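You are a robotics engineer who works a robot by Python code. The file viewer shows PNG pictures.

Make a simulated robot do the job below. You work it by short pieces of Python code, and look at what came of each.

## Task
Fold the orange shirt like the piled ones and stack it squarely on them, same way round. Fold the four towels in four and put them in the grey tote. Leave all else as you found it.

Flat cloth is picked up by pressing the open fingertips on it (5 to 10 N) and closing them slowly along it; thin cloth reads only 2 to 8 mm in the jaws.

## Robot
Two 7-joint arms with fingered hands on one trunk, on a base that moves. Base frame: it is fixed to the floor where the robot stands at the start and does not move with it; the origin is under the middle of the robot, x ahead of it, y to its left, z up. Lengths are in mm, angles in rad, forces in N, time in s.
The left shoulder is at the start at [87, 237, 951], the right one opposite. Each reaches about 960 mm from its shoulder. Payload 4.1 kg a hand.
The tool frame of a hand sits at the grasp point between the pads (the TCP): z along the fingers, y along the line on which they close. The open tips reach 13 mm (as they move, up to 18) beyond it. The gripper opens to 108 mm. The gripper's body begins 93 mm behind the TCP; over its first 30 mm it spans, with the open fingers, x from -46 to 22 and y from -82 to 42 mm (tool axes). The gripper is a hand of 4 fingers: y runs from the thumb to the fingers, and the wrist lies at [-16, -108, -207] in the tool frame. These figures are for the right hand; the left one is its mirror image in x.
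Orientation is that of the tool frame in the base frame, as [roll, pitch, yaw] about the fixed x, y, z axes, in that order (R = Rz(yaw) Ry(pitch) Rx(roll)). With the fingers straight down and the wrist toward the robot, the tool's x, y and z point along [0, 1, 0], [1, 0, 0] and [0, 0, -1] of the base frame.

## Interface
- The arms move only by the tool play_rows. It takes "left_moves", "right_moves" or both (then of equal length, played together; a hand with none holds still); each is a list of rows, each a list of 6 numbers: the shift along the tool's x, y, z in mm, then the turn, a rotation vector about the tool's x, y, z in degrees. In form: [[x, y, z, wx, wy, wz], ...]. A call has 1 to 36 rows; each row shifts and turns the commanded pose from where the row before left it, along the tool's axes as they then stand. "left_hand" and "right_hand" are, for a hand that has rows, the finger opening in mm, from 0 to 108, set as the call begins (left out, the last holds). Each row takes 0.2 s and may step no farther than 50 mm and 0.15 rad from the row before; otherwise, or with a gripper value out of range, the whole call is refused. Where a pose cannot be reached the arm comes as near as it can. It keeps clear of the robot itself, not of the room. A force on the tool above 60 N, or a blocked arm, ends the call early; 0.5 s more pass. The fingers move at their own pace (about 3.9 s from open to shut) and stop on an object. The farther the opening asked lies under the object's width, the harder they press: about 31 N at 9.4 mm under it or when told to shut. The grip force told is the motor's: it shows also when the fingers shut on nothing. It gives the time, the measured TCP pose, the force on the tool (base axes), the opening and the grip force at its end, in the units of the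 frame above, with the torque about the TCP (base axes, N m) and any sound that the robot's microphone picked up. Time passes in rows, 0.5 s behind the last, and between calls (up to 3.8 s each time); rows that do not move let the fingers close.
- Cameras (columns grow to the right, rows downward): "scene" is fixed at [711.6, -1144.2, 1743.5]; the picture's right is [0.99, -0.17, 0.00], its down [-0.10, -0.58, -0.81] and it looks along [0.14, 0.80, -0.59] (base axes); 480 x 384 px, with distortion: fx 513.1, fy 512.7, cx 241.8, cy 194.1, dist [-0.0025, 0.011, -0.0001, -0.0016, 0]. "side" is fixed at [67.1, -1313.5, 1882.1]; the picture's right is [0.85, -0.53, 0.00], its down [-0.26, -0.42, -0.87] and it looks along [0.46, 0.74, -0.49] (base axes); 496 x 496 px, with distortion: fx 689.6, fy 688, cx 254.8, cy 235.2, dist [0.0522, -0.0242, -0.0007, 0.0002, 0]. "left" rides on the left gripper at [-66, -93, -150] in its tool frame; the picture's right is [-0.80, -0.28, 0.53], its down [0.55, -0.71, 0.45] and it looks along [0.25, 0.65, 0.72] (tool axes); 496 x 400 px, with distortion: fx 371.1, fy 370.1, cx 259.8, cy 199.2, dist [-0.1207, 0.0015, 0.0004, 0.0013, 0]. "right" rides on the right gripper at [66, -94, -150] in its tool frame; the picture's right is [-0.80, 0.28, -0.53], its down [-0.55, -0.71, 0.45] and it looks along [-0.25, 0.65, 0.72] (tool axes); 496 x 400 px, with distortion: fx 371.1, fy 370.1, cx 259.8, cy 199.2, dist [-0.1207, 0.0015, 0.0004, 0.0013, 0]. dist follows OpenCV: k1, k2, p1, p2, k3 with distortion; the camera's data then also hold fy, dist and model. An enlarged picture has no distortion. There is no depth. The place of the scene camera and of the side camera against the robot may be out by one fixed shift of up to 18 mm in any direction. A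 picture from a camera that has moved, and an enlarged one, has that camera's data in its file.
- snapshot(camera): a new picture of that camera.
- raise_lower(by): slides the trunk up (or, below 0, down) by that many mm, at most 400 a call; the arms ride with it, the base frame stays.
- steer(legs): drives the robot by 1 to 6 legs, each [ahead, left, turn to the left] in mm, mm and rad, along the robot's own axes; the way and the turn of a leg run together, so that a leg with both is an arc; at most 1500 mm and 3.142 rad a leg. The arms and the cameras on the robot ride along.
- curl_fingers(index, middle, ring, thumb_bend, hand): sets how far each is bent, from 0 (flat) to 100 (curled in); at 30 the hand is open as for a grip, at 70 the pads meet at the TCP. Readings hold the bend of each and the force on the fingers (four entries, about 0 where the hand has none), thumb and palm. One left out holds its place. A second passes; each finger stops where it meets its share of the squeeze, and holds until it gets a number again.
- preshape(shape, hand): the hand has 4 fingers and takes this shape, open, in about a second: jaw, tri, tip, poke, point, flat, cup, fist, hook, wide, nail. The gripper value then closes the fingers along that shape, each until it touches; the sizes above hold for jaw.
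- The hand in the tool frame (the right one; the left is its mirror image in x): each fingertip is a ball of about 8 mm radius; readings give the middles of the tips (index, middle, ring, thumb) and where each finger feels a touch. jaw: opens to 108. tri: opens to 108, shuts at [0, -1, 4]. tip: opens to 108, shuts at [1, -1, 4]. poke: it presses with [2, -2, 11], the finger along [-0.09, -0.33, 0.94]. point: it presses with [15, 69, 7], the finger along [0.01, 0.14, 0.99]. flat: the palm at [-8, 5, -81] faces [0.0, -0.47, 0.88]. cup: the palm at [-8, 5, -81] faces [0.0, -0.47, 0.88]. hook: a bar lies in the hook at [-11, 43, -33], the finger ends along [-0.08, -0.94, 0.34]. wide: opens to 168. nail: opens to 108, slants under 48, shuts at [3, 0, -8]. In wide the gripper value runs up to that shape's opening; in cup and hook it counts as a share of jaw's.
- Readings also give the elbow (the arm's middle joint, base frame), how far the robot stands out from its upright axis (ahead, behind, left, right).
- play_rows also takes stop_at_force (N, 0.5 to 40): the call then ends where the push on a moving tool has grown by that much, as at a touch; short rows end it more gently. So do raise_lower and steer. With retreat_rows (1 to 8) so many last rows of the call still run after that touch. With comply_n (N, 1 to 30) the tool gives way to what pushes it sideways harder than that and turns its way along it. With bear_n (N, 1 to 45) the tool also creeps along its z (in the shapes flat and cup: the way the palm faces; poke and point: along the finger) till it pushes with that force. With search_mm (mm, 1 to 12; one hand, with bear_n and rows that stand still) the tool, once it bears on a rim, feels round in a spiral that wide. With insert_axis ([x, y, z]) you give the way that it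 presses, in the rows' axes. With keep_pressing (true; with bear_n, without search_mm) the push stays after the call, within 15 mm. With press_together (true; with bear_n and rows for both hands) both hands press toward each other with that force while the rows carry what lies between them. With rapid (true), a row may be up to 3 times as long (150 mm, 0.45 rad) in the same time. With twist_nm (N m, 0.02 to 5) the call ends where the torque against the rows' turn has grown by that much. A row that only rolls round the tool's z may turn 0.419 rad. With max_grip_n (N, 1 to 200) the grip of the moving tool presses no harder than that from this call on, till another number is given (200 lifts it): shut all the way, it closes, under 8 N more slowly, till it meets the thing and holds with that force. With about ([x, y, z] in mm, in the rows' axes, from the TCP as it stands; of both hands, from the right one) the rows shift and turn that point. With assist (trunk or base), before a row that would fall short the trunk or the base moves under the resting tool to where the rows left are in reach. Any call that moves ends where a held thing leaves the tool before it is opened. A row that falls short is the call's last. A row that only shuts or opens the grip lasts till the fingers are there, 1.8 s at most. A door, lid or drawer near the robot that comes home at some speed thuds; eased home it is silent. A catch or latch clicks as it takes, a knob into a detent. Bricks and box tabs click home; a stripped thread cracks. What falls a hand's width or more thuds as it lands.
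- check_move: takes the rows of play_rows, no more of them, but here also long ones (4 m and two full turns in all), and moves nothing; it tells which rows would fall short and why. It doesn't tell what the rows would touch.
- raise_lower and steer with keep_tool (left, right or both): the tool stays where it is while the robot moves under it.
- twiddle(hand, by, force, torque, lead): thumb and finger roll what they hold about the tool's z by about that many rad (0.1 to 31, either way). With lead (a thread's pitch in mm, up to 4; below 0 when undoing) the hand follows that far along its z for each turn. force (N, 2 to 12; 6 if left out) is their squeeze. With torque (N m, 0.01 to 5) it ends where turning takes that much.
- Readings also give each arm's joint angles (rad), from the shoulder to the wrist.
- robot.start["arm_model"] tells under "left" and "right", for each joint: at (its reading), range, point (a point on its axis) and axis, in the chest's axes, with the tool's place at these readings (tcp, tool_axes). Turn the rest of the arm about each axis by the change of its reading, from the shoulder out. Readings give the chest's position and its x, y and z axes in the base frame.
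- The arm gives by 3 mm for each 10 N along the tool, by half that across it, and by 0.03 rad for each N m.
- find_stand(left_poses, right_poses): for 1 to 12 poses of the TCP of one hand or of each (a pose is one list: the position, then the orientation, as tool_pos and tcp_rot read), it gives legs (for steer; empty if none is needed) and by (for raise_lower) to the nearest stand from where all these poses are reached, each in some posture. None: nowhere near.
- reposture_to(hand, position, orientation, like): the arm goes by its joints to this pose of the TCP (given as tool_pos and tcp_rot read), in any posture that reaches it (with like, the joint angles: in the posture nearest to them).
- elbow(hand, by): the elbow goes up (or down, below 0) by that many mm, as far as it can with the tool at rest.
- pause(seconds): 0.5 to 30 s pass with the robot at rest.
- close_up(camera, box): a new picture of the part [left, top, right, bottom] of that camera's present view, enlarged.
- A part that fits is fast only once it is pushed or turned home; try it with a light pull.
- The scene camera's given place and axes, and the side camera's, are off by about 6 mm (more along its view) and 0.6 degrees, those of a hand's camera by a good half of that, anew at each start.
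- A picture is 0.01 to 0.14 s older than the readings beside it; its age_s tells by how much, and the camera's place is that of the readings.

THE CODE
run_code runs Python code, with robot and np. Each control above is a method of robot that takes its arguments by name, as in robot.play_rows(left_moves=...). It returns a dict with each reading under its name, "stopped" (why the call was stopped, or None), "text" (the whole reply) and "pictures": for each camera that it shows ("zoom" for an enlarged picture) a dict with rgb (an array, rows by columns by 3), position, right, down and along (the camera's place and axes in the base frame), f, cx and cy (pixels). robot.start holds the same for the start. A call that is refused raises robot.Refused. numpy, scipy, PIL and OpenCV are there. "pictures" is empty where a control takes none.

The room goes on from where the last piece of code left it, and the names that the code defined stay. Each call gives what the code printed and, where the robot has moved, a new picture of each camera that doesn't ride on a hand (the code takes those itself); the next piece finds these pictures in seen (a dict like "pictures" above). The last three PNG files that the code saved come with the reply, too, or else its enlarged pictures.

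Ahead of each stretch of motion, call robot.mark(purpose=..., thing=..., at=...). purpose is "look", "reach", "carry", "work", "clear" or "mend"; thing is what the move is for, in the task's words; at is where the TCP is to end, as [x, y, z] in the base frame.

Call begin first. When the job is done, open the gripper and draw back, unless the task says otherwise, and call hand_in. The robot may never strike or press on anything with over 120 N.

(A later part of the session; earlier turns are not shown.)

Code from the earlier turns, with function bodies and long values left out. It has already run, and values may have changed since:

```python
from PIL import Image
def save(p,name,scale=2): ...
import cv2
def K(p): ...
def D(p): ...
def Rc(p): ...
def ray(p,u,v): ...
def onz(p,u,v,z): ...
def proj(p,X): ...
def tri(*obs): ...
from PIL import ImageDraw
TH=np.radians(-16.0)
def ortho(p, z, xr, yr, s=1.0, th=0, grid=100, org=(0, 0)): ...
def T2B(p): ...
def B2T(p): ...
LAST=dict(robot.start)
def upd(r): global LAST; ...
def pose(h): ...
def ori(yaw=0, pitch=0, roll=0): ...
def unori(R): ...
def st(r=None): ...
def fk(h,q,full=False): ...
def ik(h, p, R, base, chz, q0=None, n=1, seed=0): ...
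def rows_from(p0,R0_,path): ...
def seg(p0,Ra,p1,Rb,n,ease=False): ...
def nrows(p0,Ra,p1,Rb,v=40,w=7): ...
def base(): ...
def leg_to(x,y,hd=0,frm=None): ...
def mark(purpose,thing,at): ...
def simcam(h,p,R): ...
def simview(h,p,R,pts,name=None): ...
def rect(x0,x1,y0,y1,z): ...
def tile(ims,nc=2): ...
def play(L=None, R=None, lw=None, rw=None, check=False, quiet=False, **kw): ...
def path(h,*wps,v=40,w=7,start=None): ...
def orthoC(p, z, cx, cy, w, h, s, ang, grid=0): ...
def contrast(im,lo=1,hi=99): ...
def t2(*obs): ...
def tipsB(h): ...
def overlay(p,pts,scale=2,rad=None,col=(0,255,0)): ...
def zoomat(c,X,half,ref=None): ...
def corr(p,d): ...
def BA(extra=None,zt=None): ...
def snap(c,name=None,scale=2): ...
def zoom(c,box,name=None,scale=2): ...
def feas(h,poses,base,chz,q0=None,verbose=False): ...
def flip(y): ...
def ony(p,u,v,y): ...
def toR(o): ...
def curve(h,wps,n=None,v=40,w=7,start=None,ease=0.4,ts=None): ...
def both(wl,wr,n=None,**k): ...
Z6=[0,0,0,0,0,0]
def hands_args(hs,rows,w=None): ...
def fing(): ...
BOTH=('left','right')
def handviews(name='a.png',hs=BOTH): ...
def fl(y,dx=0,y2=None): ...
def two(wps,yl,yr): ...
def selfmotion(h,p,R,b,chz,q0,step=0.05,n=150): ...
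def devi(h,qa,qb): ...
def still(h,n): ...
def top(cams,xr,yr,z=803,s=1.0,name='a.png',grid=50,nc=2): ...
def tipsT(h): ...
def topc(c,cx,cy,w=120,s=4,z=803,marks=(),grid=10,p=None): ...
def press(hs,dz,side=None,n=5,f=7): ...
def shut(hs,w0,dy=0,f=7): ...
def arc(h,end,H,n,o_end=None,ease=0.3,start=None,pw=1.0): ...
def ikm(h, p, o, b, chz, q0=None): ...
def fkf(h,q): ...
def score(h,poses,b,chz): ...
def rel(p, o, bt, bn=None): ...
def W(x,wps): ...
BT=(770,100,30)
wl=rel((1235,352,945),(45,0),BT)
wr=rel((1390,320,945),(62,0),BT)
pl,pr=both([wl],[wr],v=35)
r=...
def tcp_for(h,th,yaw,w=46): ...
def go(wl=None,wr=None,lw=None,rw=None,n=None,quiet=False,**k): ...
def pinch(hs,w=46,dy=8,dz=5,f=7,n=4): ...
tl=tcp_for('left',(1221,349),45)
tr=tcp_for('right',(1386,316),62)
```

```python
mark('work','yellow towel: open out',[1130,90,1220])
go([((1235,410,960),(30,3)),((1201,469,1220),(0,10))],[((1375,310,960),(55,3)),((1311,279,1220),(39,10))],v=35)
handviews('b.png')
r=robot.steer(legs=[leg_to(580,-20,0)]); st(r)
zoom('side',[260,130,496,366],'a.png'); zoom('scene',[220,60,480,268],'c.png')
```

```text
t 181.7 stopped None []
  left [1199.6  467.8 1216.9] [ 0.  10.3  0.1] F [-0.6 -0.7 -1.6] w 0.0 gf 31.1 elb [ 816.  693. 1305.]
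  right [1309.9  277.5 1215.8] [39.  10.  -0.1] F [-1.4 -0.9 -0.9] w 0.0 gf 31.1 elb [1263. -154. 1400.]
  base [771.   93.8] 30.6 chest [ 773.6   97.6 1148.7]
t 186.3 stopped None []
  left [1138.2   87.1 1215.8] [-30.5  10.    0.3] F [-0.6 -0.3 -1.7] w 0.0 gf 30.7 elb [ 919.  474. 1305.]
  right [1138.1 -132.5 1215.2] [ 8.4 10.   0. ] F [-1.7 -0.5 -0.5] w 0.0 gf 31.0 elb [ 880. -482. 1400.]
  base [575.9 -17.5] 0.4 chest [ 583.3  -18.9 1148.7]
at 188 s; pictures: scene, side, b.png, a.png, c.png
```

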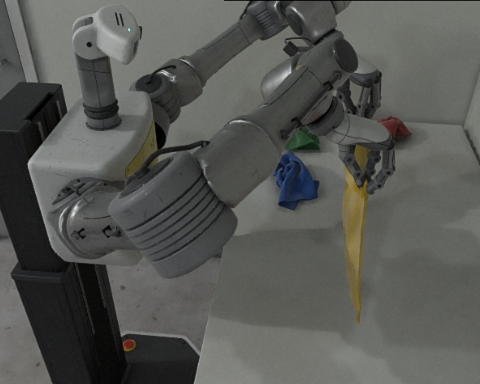

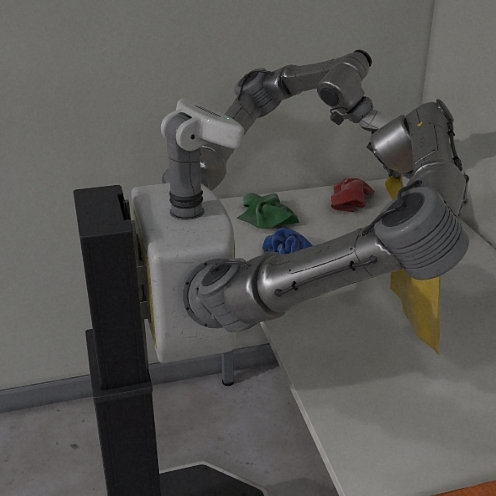

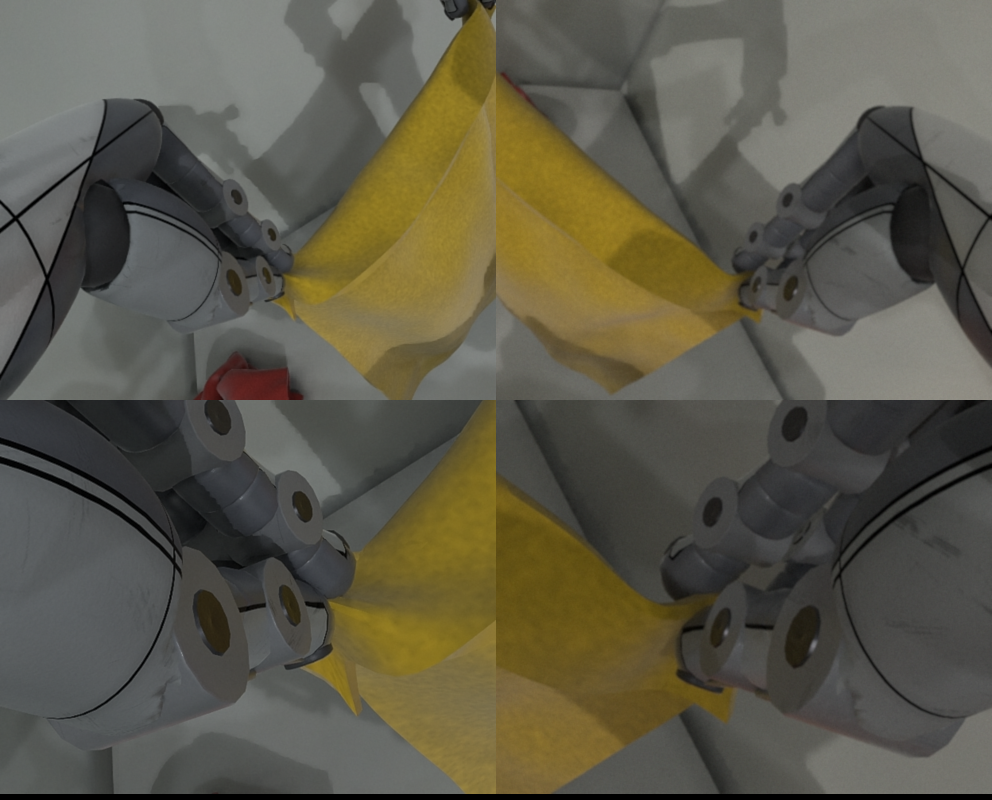

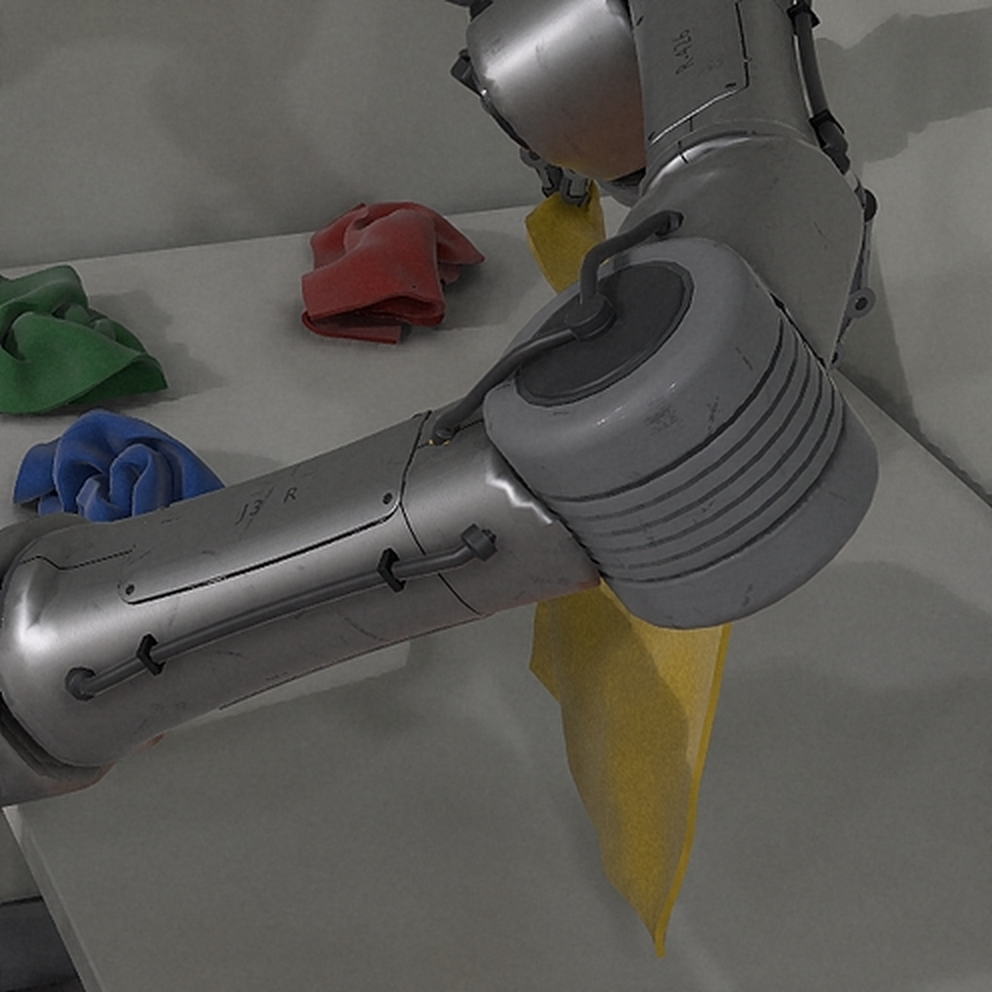

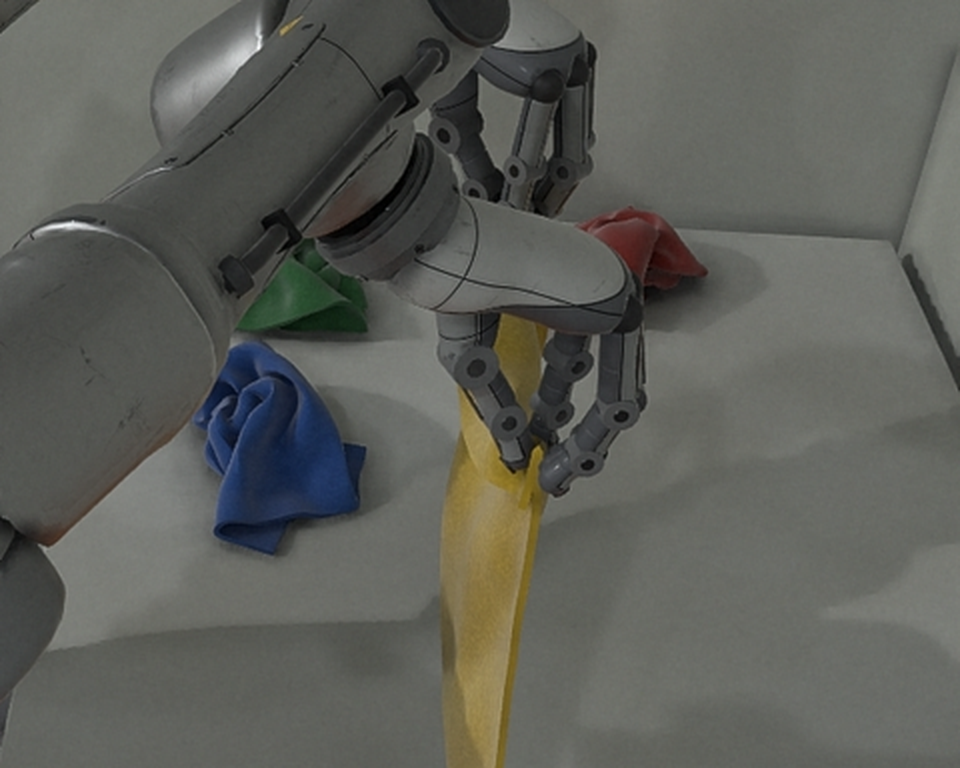

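```python
def onx(p,u,v,x):
    o,d=ray(p,u,v);o=B2T(o);d=B2T(d); return o+d*(x-o[0])/d[0]
def vplane(p,x,yr,zr,s=1.5,grid=50):
    ys=np.arange(yr[1],yr[0],-1/s); zs=np.arange(zr[1],zr[0],-1/s); Y,Zz=np.meshgrid(ys,zs)
    W_=T2B(np.stack([np.full(Y.shape,x),Y,Zz],-1).reshape(-1,3)); uv=proj(p,W_).reshape(Y.shape+(2,)).astype(np.float32)
    im=Image.fromarray(cv2.remap(p['rgb'],uv[...,0],uv[...,1],cv2.INTER_CUBIC)); d=ImageDraw.Draw(im,'RGBA')
    for z_ in np.arange(np.ceil(zr[0]/grid)*grid,zr[1],grid):
        r=(zr[1]-z_)*s; d.line([(0,r),(im.width,r)],fill=(255,255,255,60)); d.text((2,r),str(int(z_)),fill=(255,255,0,255))
    for y in np.arange(np.ceil(yr[0]/grid)*grid,yr[1],grid):
        r=(yr[1]-y)*s; d.line([(r,0),(r,im.height)],fill=(255,255,255,60)); d.text((r+2,2),str(int(y)),fill=(255,255,0,255))
    return im
Sc=snap('scene');Dc=snap('side')
X,e=tri((Sc,359,323),(Dc,438,353.5)); print(B2T(X),e)
q=zoom('side',[340,170,496,366]); a=snap('left');b=snap('right')
tile([vplane(q,1135,(-220,180),(820,1280)),vplane(a,1135,(-220,180),(820,1280)),vplane(b,1135,(-220,180),(820,1280))],3).save('a.png')
```

```text
[1174.27633212 -152.32644496  858.8       ] [0.7, 0.7]
at 192 s; pictures: a.png
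```

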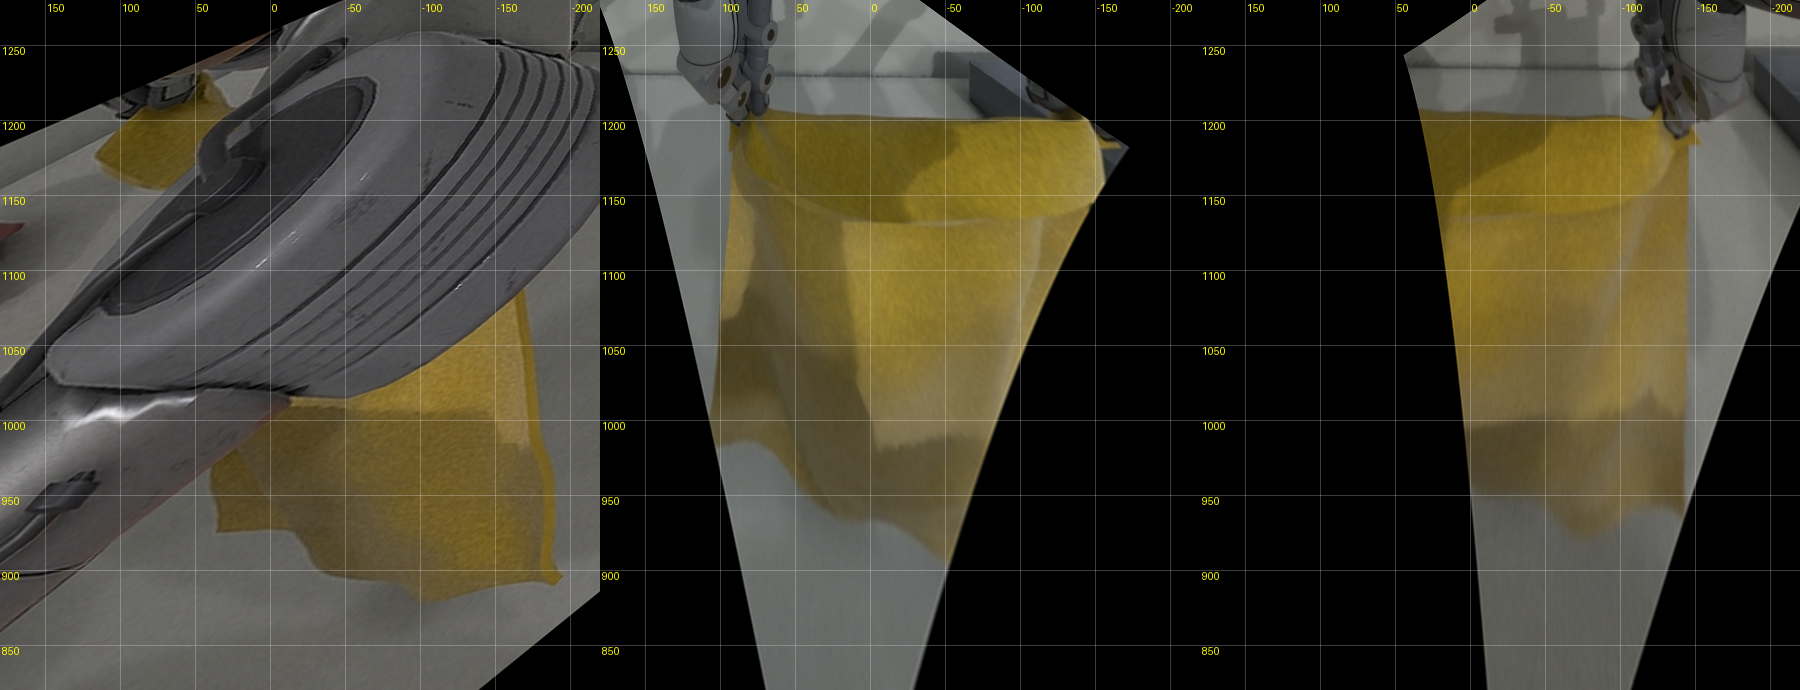

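```python
def vp2px(p,x,y,z_): return (p,*proj(p,T2B([x,y,z_]))[0])
X,e=tri(vp2px(q,1135,35,926),vp2px(a,1135,101,981)); print('BL',B2T(X),e)
X,e=tri(vp2px(q,1135,-190,893),vp2px(b,1135,-145,932)); print('BR',B2T(X),e)
X,e=tri(vp2px(q,1135,-103,880),vp2px(b,1135,-78,921)); print('Bmid',B2T(X),e)
for yy in (0,-20,-40):
  for y2 in (-10,-20,-30,-40):
    X,e=tri(vp2px(a,1135,yy,1131),vp2px(b,1135,y2,1138))
    if e[0]<2.5: print('rim',yy,y2,B2T(X).round(),e)
save(a,'a.png');save(b,'b.png')
```

```text
BL [1173.55078638  104.52349875  874.2       ] [0.3, 0.3]
BR [1157.17861508 -156.18883699  861.3       ] [0.4, 0.4]
Bmid [1152.62536472  -77.18334407  857.3       ] [1.5, 1.5]
rim 0 -10 [1143.   -5. 1121.] [1.8, 1.8]
rim 0 -20 [1153.  -11. 1106.] [1.7, 1.7]
rim 0 -30 [1163.  -18. 1088.] [1.7, 1.7]
rim 0 -40 [1176.  -27. 1068.] [1.6, 1.6]
rim -20 -10 [1128.  -13. 1146.] [1.9, 1.9]
rim -20 -20 [1135.  -19. 1134.] [1.8, 1.8]
rim -20 -30 [1144.  -26. 1120.] [1.8, 1.8]
rim -20 -40 [1153.  -34. 1105.] [1.7, 1.7]
rim -40 -10 [1116.  -20. 1166.] [1.9, 1.9]
rim -40 -20 [1122.  -26. 1156.] [1.9, 1.9]
rim -40 -30 [1128.  -32. 1145.] [1.9, 1.9]
rim -40 -40 [1136.  -39. 1133.] [1.8, 1.8]
at 192 s; pictures: a.png, b.png
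```

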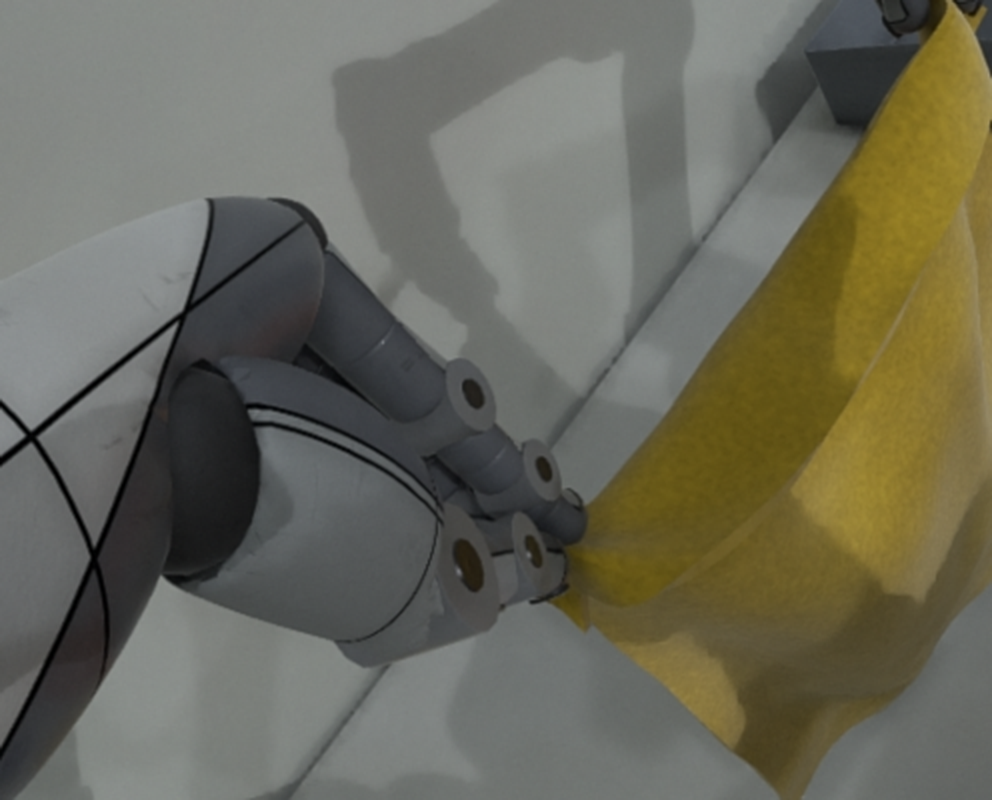

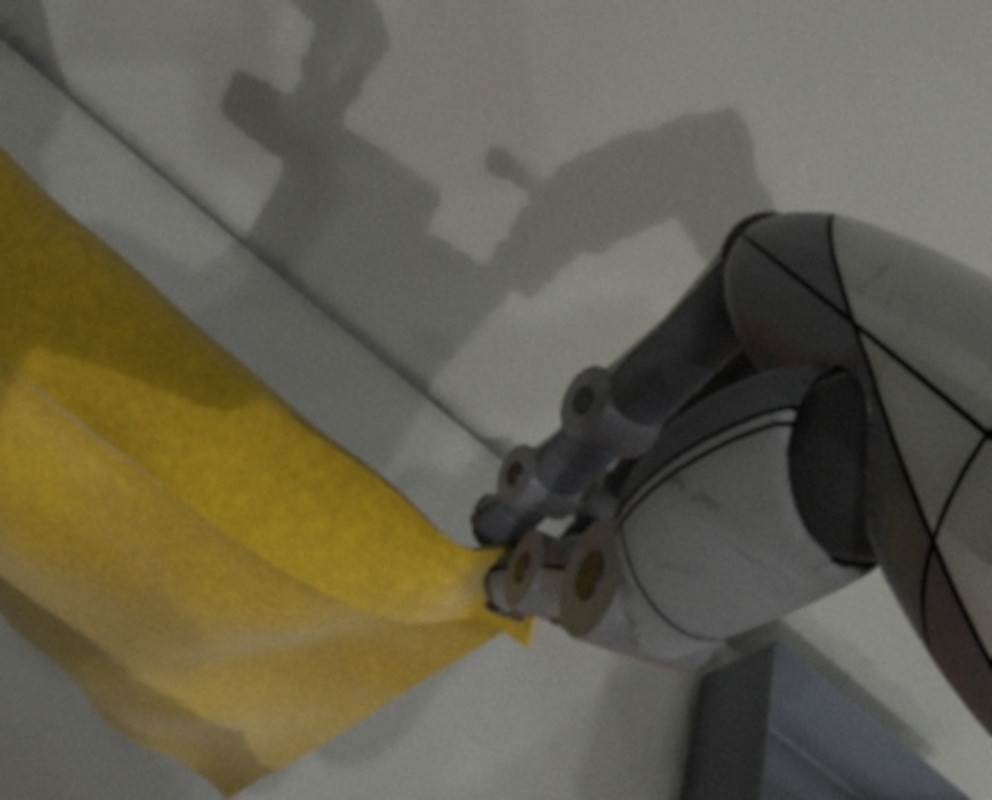

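```python
mark('work','yellow towel: lay flat',[1010,98,865])
YL,YR=96,-142; oL,oR=-28,10
def LR(wps): return [((x,YL,z_),(oL,pt)) for x,z_,pt in wps],[((x,YR,z_),(oR,pt)) for x,z_,pt in wps]
go(*LR([(1300,1210,8),(1365,1185,5),(1335,1145,5),(1230,1040,5),(1105,925,3),(1010,865,0)]),v=30)
a=snap('left');b=snap('right')
tile([Image.fromarray(a['rgb']),Image.fromarray(b['rgb'])]).save('a.png')
tile([ortho(p,803,(960,1420),(-240,200),1.3,TH,50) for p in (a,b,zoom('scene',[260,210,480,384]),zoom('side',[310,270,496,456]))]).save('b.png')
```

```text
NOT MOVED: left hand would fall short: row 8 (row 8: joint 7 at its end (1 is at the shoulder); short by 15.0 mm and 0.017 rad; another posture of the arm reaches the last pose; with assist the robot looks for a place from which the rows are in reach)
left fingertips at the last pose, as now bent (base frame): [[993.0, -198.0, 860.0], [1006.0, -182.0, 861.0], [1016.0, -167.0, 865.0], [993.0, -186.0, 862.0]]
right fingertips at the last pose, as now bent (base frame): [[935.0, -405.0, 860.0], [933.0, -429.0, 861.0], [928.0, -443.0, 865.0], [921.0, -413.0, 861.0]]
Traceback (most recent call last):
  File "code81", line 5, in <module>
    go(*LR([(1300,1210,8),(1365,1185,5),(1335,1145,5),(1230,1040,5),(1105,925,3),(1010,865,0)]),v=30)
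    ~~^^^^^^^^^^^^^^^^^^^^^^^^^^^^^^^^^^^^^^^^^^^^^^^^^^^^^^^^^^^^^^^^^^^^^^^^^^^^^^^^^^^^^^^^^^^^^^^
  File "code77", line 13, in go
    print('NOT MOVED:',c['text']); raise RuntimeError('reach')
                                   ^^^^^^^^^^^^^^^^^^^^^^^^^^^
RuntimeError: reach
at 192 s; pictures: scene, side
```

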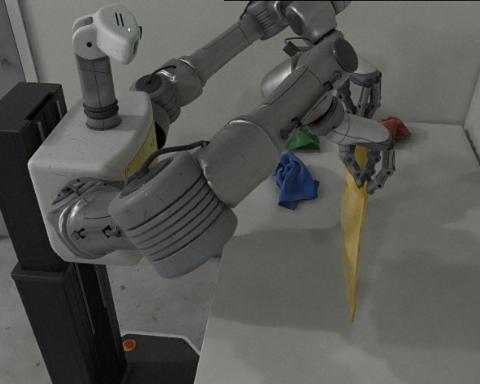

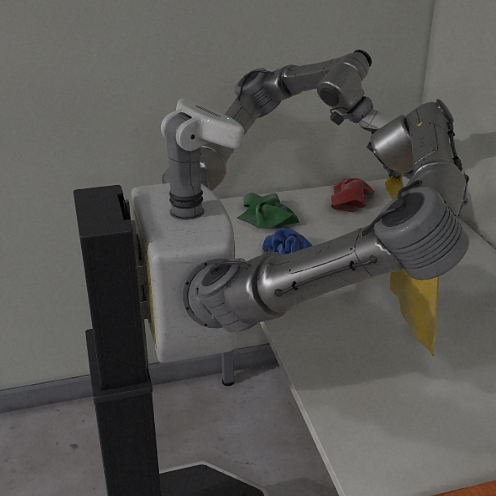

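```python
oL,oR=-18,10
go(*LR([(1280,1210,12),(1345,1185,14),(1318,1145,12),(1215,1040,8),(1095,925,3),(1000,865,0)]),v=30)
a=snap('left');b=snap('right')
tile([Image.fromarray(a['rgb']),Image.fromarray(b['rgb'])]).save('a.png')
tile([ortho(p,803,(960,1420),(-240,200),1.3,TH,50) for p in (a,b,zoom('scene',[260,210,480,384]),zoom('side',[310,270,496,456]))]).save('b.png')
```

```text
t 197.2 stopped None []
  left [999.6  93.9 865.1] [-18.1   0.4  -0.3] F [-0.7 -2.7 -0.8] w 0.0 gf 30.5 elb [ 960.  466. 1139.]
  right [ 998.9 -141.1  865.5] [9.9 0.  0.2] F [-0.4  3.3 -0.6] w 0.0 gf 30.6 elb [ 993. -452. 1233.]
  base [576.  -17.4] 0.4 chest [ 582.8  -19.  1149.2]
at 197 s; pictures: scene, side, a.png, b.png
```

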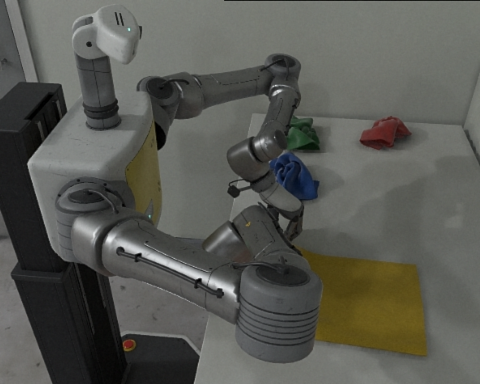

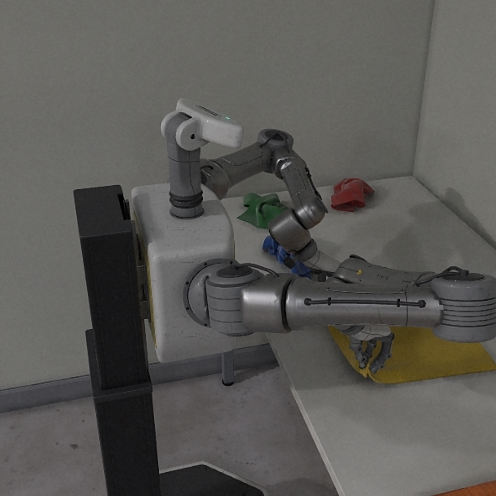

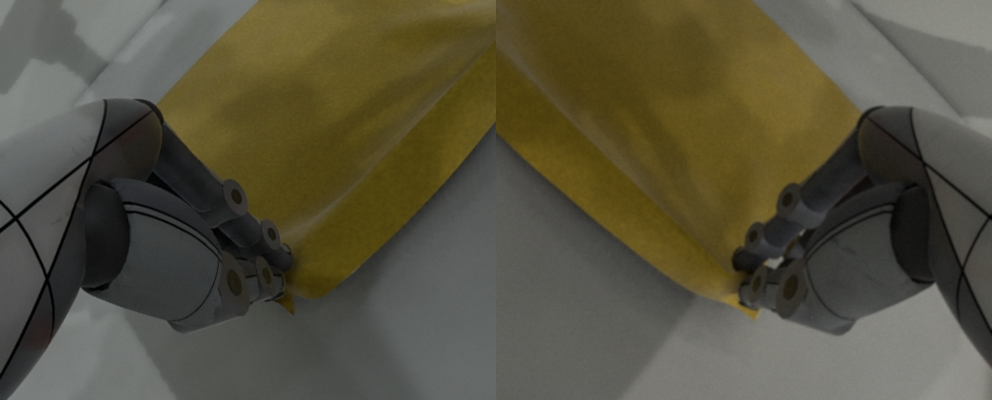

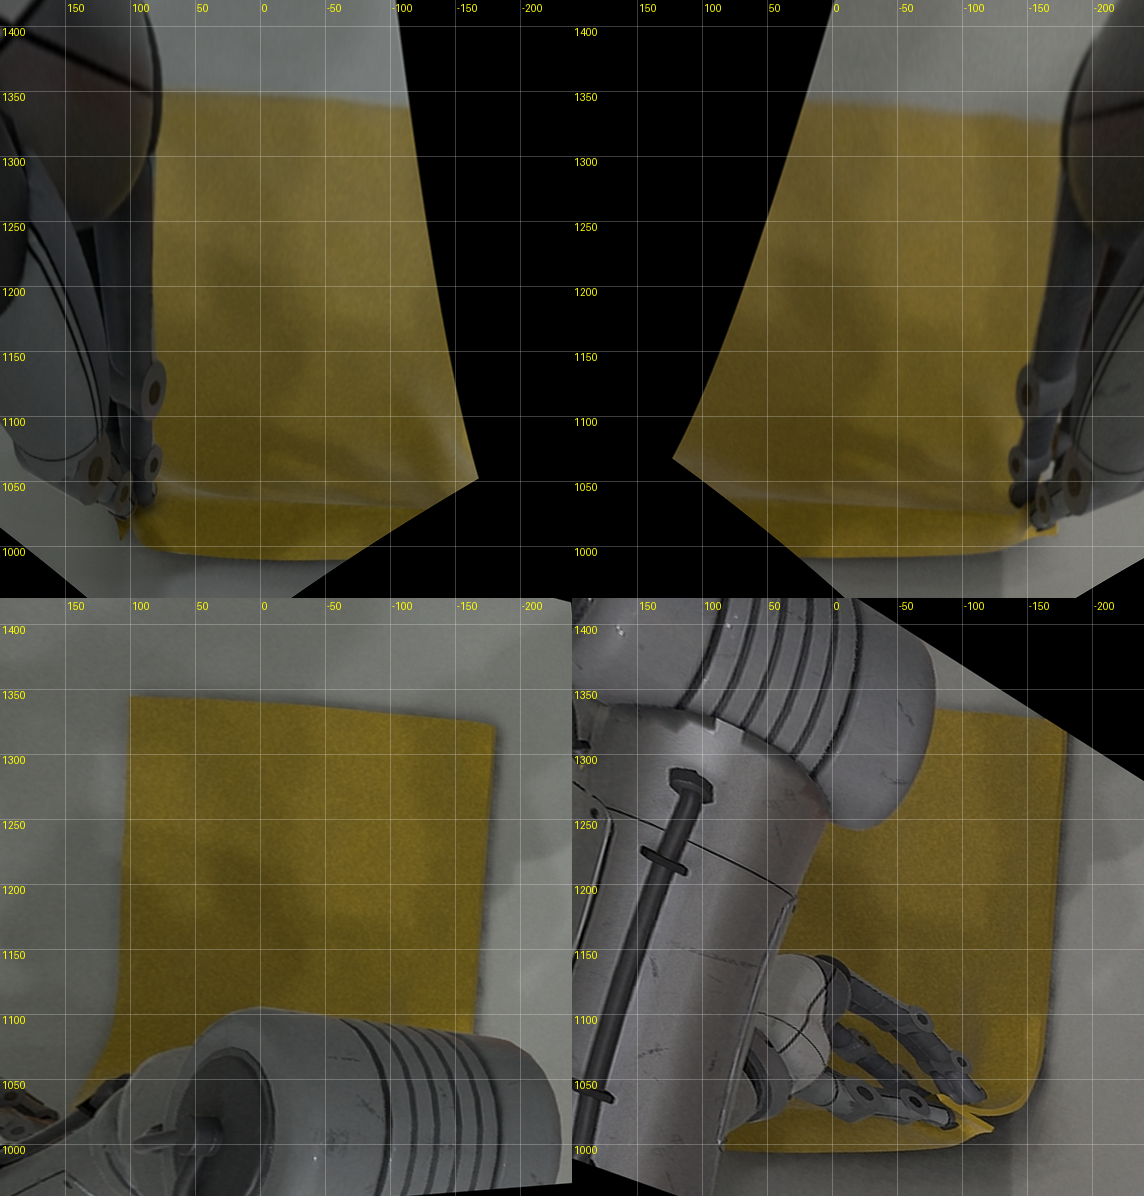

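```python
mark('work','yellow towel: first fold',[1293,73,825])
go([((1035,91,918),(-18,0)),((1140,84,955),(-18,0)),((1240,77,912),(-20,0)),((1285,74,852),(-20,0)),((1293,73,825),(-20,-3))],
   [((1020,-142,918),(10,0)),((1118,-149,955),(8,0)),((1216,-156,912),(6,0)),((1260,-159,852),(6,0)),((1268,-159,825),(6,-3))],v=28)
handviews()
tile([ortho(p,806,(1060,1420),(-240,200),1.3,TH,50) for p in (snap('left'),snap('right'),zoom('scene',[260,210,480,384]),zoom('side',[310,270,496,456]))]).save('b.png')
```

```text
t 200.7 stopped None []
  left [1291.6   73.9  825.9] [-20.2  -3.    0.2] F [-0.4 -1.7  3.5] w 0.0 gf 30.8 elb [1010.  384. 1114.]
  right [1267.3 -157.7  825.8] [ 6.2 -3.3  0. ] F [0.1 3.3 3.5] w 0.0 gf 31.2 elb [1011. -428. 1204.]
  base [576.  -17.4] 0.4 chest [ 583.7  -19.2 1149. ]
at 201 s; pictures: scene, side, a.png, b.png
```

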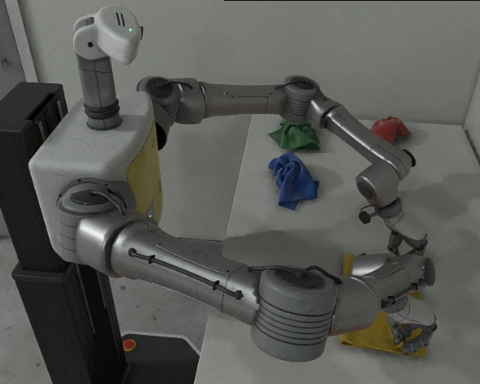

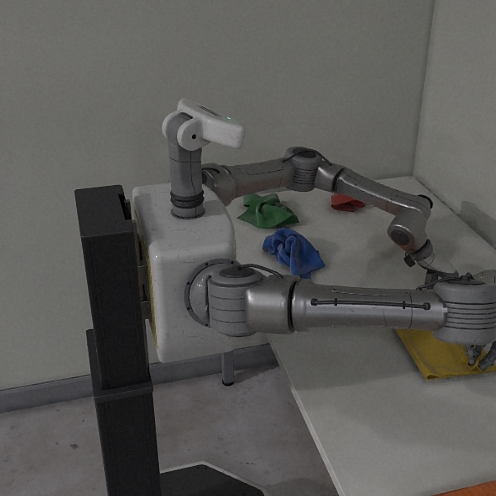

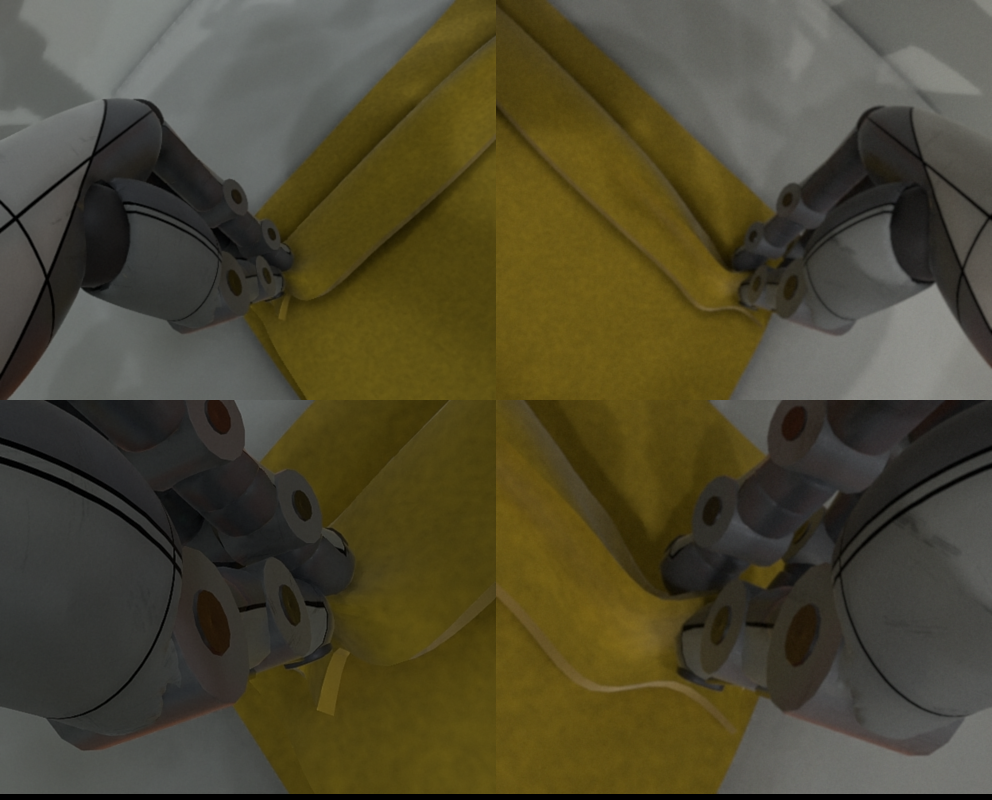

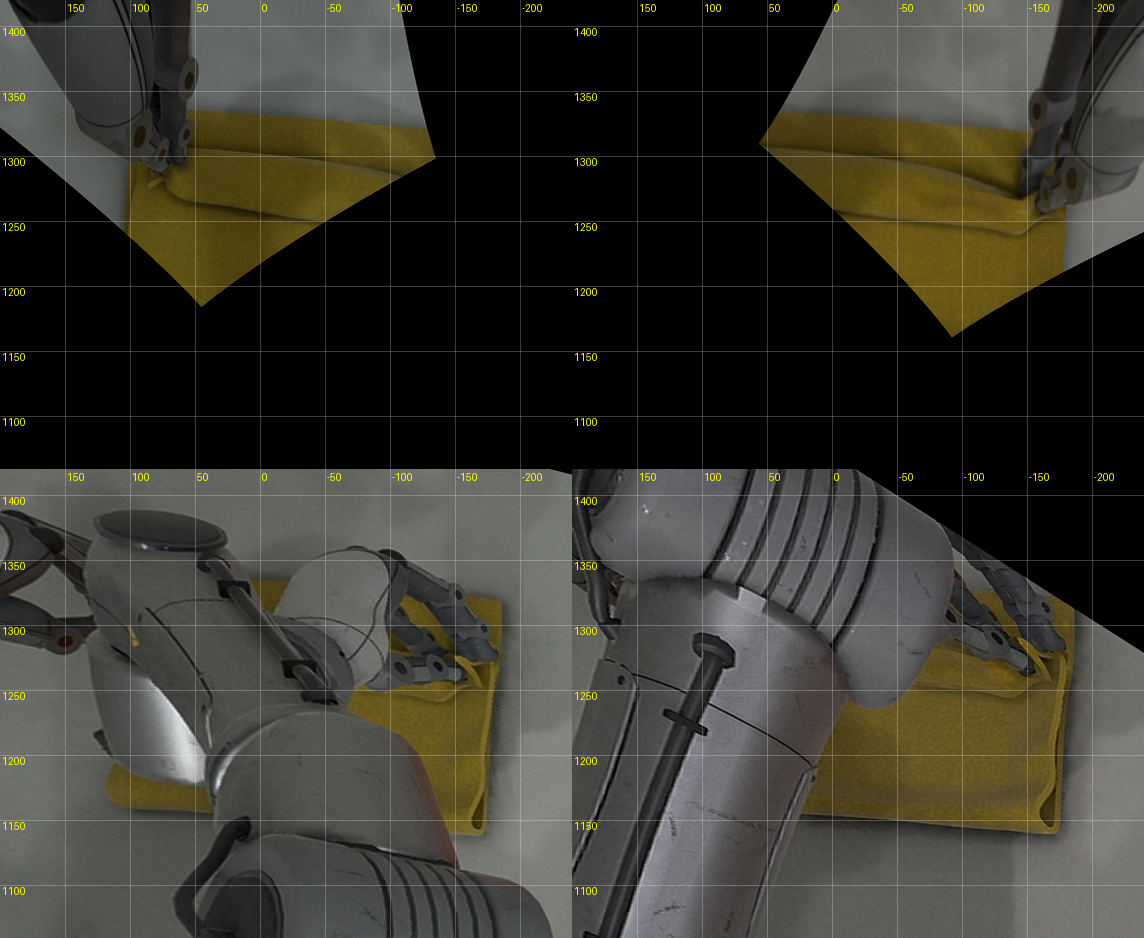

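```python
mark('clear','yellow towel',[1270,73,900])
pl,pr=both([((1296,73,830),(-18,0)),((1296,73,845),(-15,0)),((1270,73,905),(-10,0))],[((1274,-158,830),(6,0)),((1274,-158,845),(6,0)),((1248,-158,905),(6,0))],n=9,ts=[0,.35,.6,1],ease=0)
play(pl,pr,lw=36,rw=36)
handviews()
tile([ortho(p,806,(1060,1420),(-240,200),1.3,TH,50) for p in (snap('left'),snap('right'))]).save('b.png')
```

```text
t 203.6 stopped None []
  left [1272.    73.6  903.8] [-9.7 -0.3  0.2] F [-0.3  0.5 -1.3] w 36.3 gf 0.1 elb [1008.  397. 1161.]
  right [1248.9 -159.6  903.8] [5.9 0.1 0.1] F [-1.7  1.2  0.6] w 37.7 gf 0.0 elb [ 990. -451. 1252.]
  base [576.  -17.4] 0.4 chest [ 584.4  -19.3 1148.8]
at 204 s; pictures: scene, side, a.png, b.png
```

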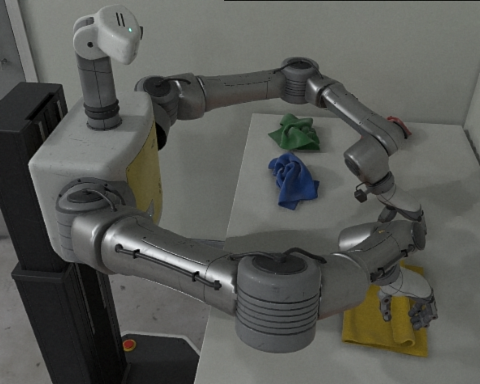

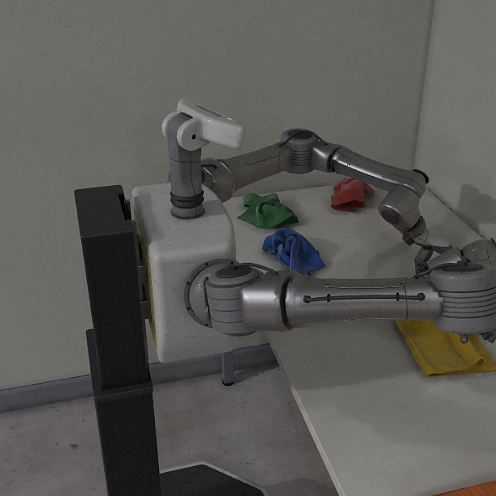

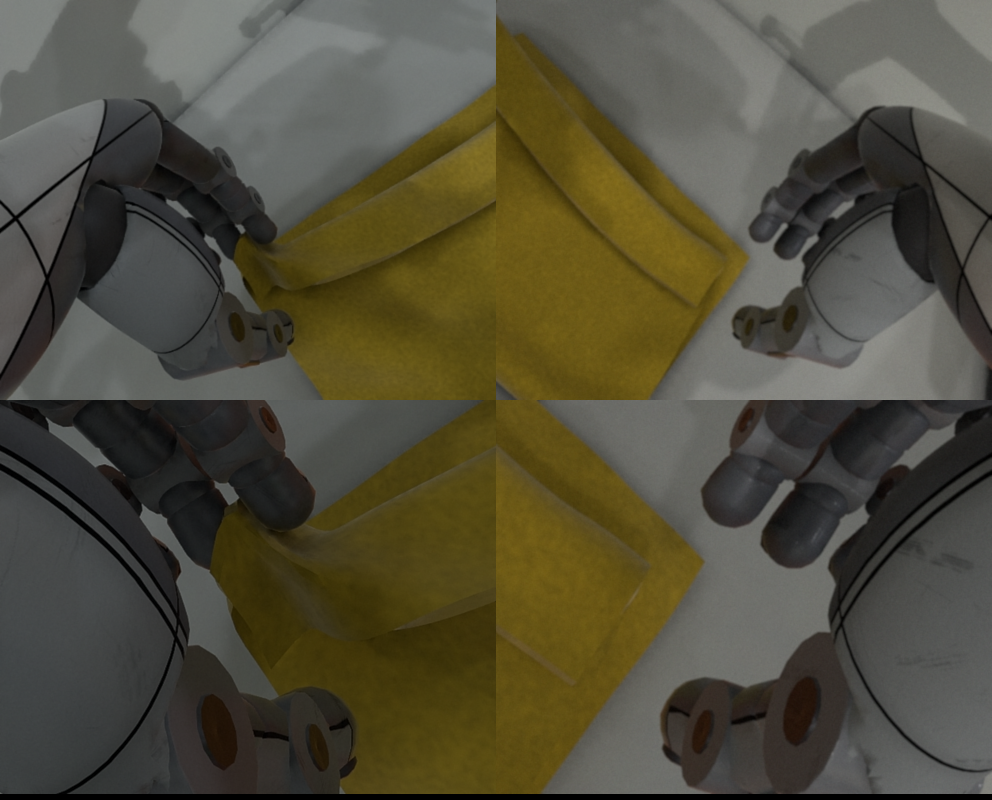

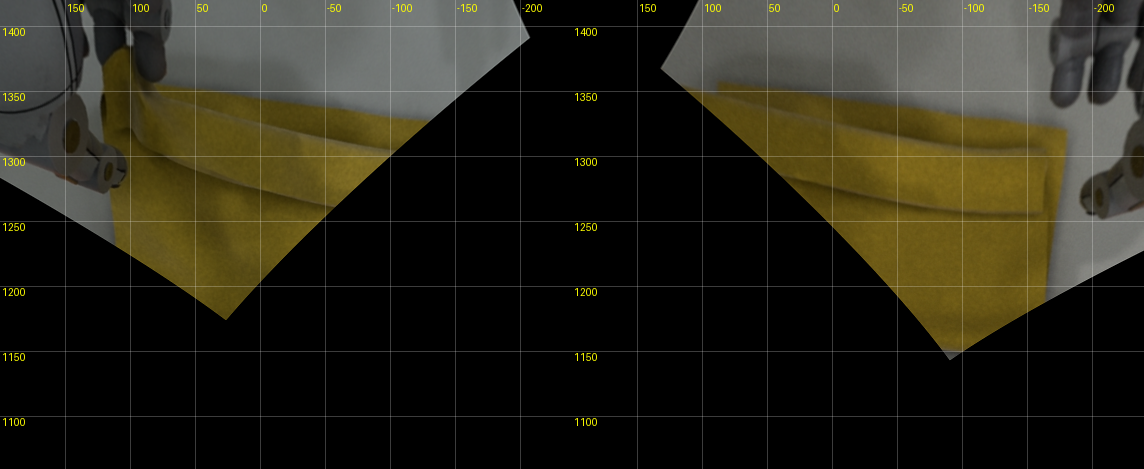

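```python
fing(); print(LAST['left_bend'])
a=zoom('left',[190,190,310,310],'a.png'); b=zoom('scene',[360,200,450,300],'b.png'); c=zoom('side',[390,220,480,310],'c.png')
```

```text
left ff [0.0, 0.0, 0.1, 0.0, 0.0, 0.0] tips [[-8.8, 25.5, 5.0], [9.2, 25.7, 4.1], [27.2, 25.8, 0.0], [1.9, -26.6, 2.8]]
  right ff [0.1, 0.1, 0.0, 0.0, 0.0, 0.0] tips [[7.1, 26.3, 4.0], [-9.6, 24.7, 3.6], [-28.2, 26.1, -0.7], [-2.5, -27.7, 2.4]]
[57.0, 56.0, 57.0, 55.0]
at 204 s; pictures: a.png, b.png, c.png
```

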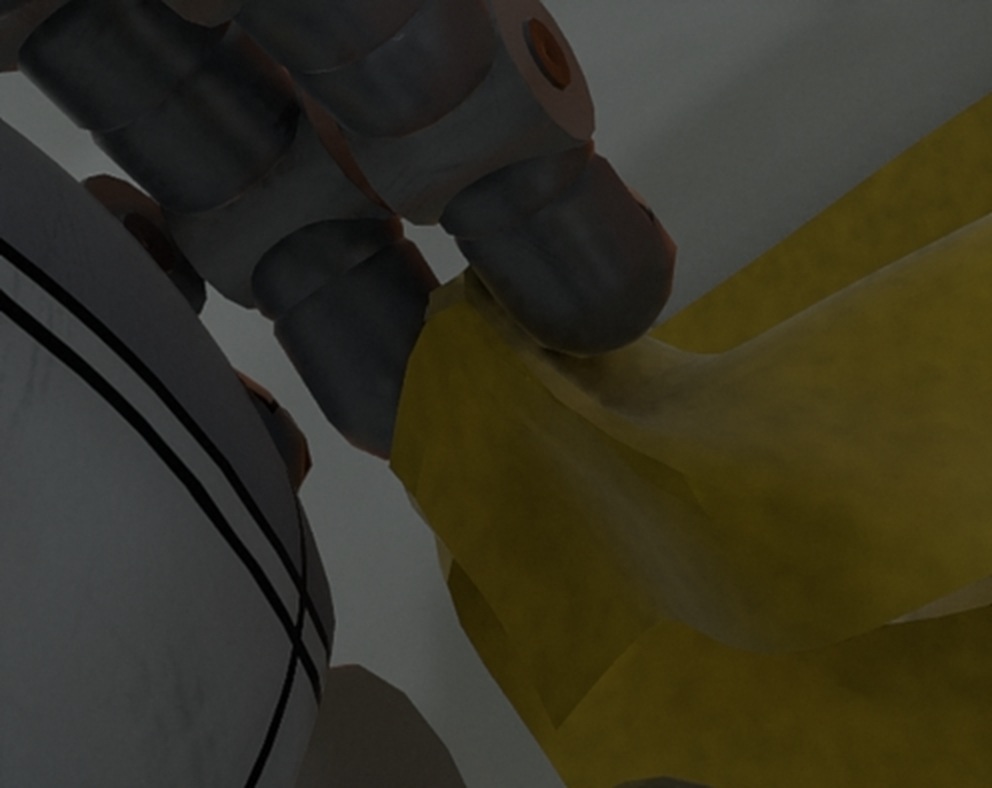

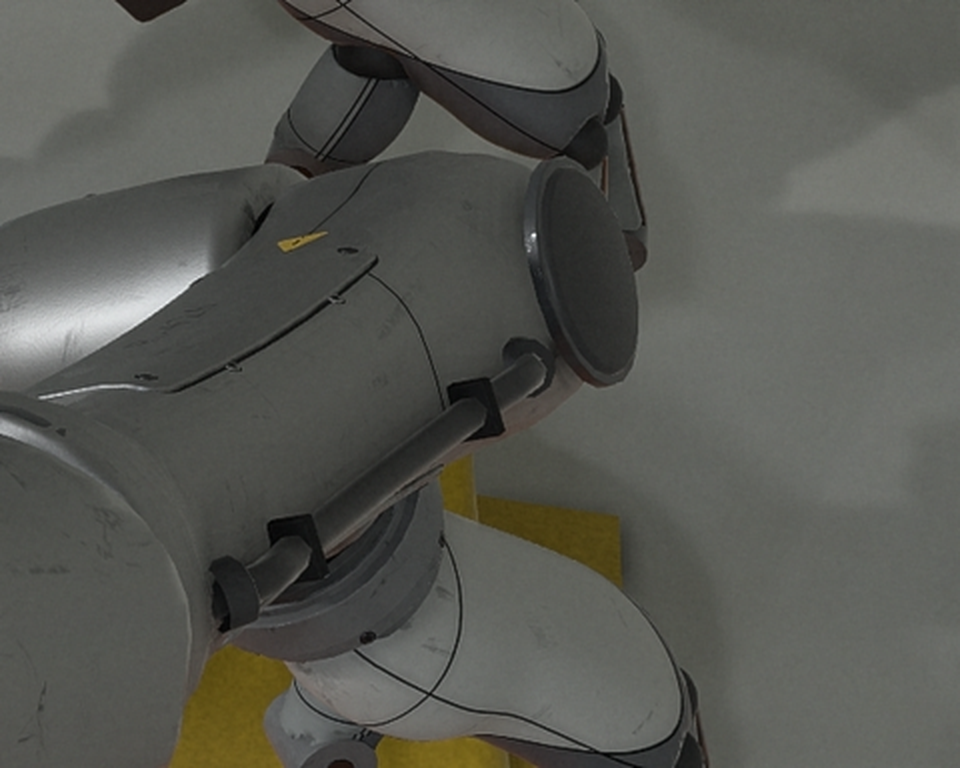

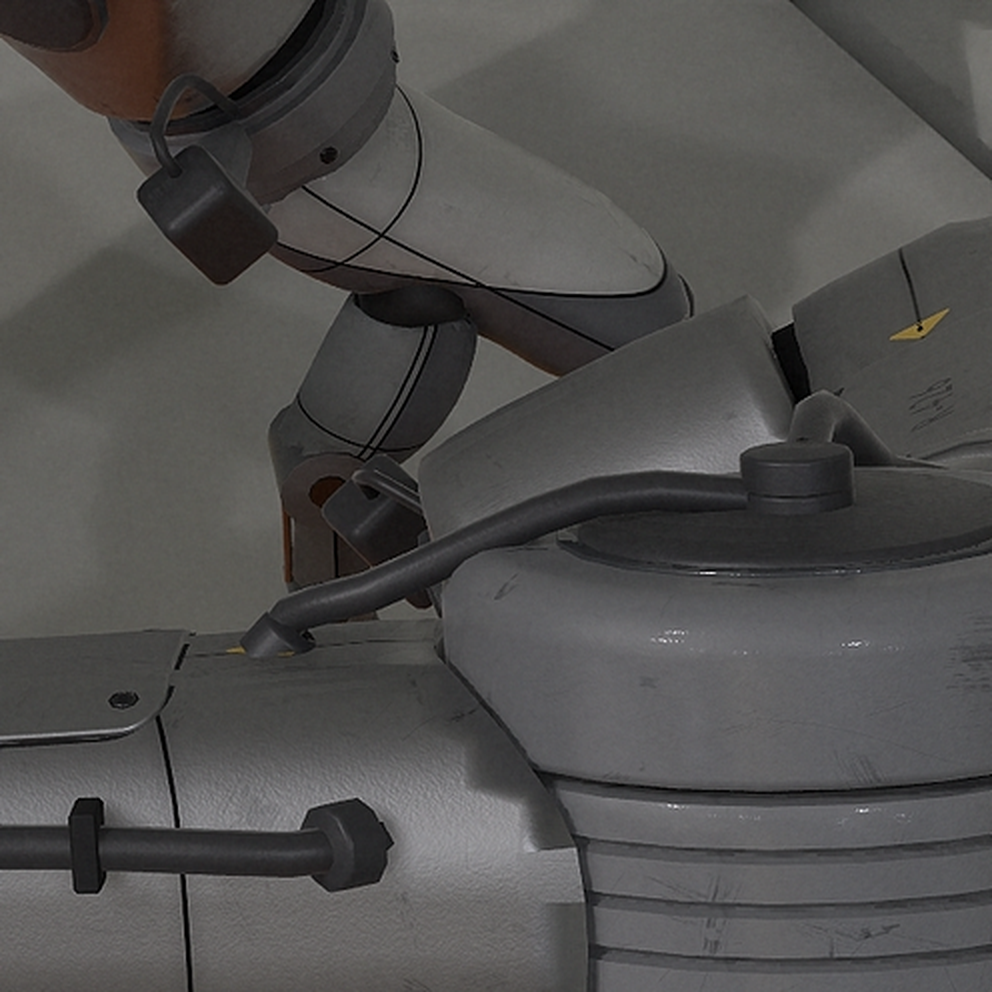

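```python
mark('mend','yellow towel: free the corner, unroll the rim',[1275,73,832])
go([((1273,73,832),(-10,4))],[((1270,-140,832),(-4,12))],rw=60,v=20)
r=robot.curl_fingers(index=36,hand='left'); st(r); fing(); handviews()
```

```text
t 205.9 stopped None []
  left [1273.6   72.4  832. ] [-9.7  4.  -0.3] F [ 0.4  0.1 -0.8] w 36.3 gf 0.0 elb [1004.  397. 1119.]
  right [1270.8 -140.7  832.3] [-4.1 12.1 -0.1] F [-1.  -0.8  1.3] w 58.5 gf 0.0 elb [1020. -411. 1195.]
  base [576.  -17.4] 0.4 chest [ 584.3  -19.1 1148.3]
t 206.8 stopped None []
  left [1273.7   72.5  832. ] [-9.7  4.  -0.3] F [ 0.4  0.4 -1. ] w 64.8 gf 0.0 elb [1004.  397. 1119.]
  right [1270.8 -140.6  832.3] [-4.1 12.1 -0.1] F [-1.  -1.   1.6] w 58.5 gf 0.0 elb [1020. -411. 1195.]
  base [576.  -17.4] 0.4 chest [ 584.3  -19.1 1148.3]
  left ff [0.0, 0.1, 0.0, 0.0, 0.0, 0.1] tips [[-8.2, 53.3, 4.6], [9.2, 25.7, 4.1], [27.2, 25.8, 0.0], [1.9, -26.6, 2.8]]
  right ff [0.1, 0.1, 0.0, 0.0, 0.0, 0.0] tips [[8.7, 37.6, 4.5], [-9.9, 37.1, 4.7], [-28.1, 38.3, 0.0], [-4.5, -38.4, 2.8]]
at 207 s; pictures: scene, side, a.png
```

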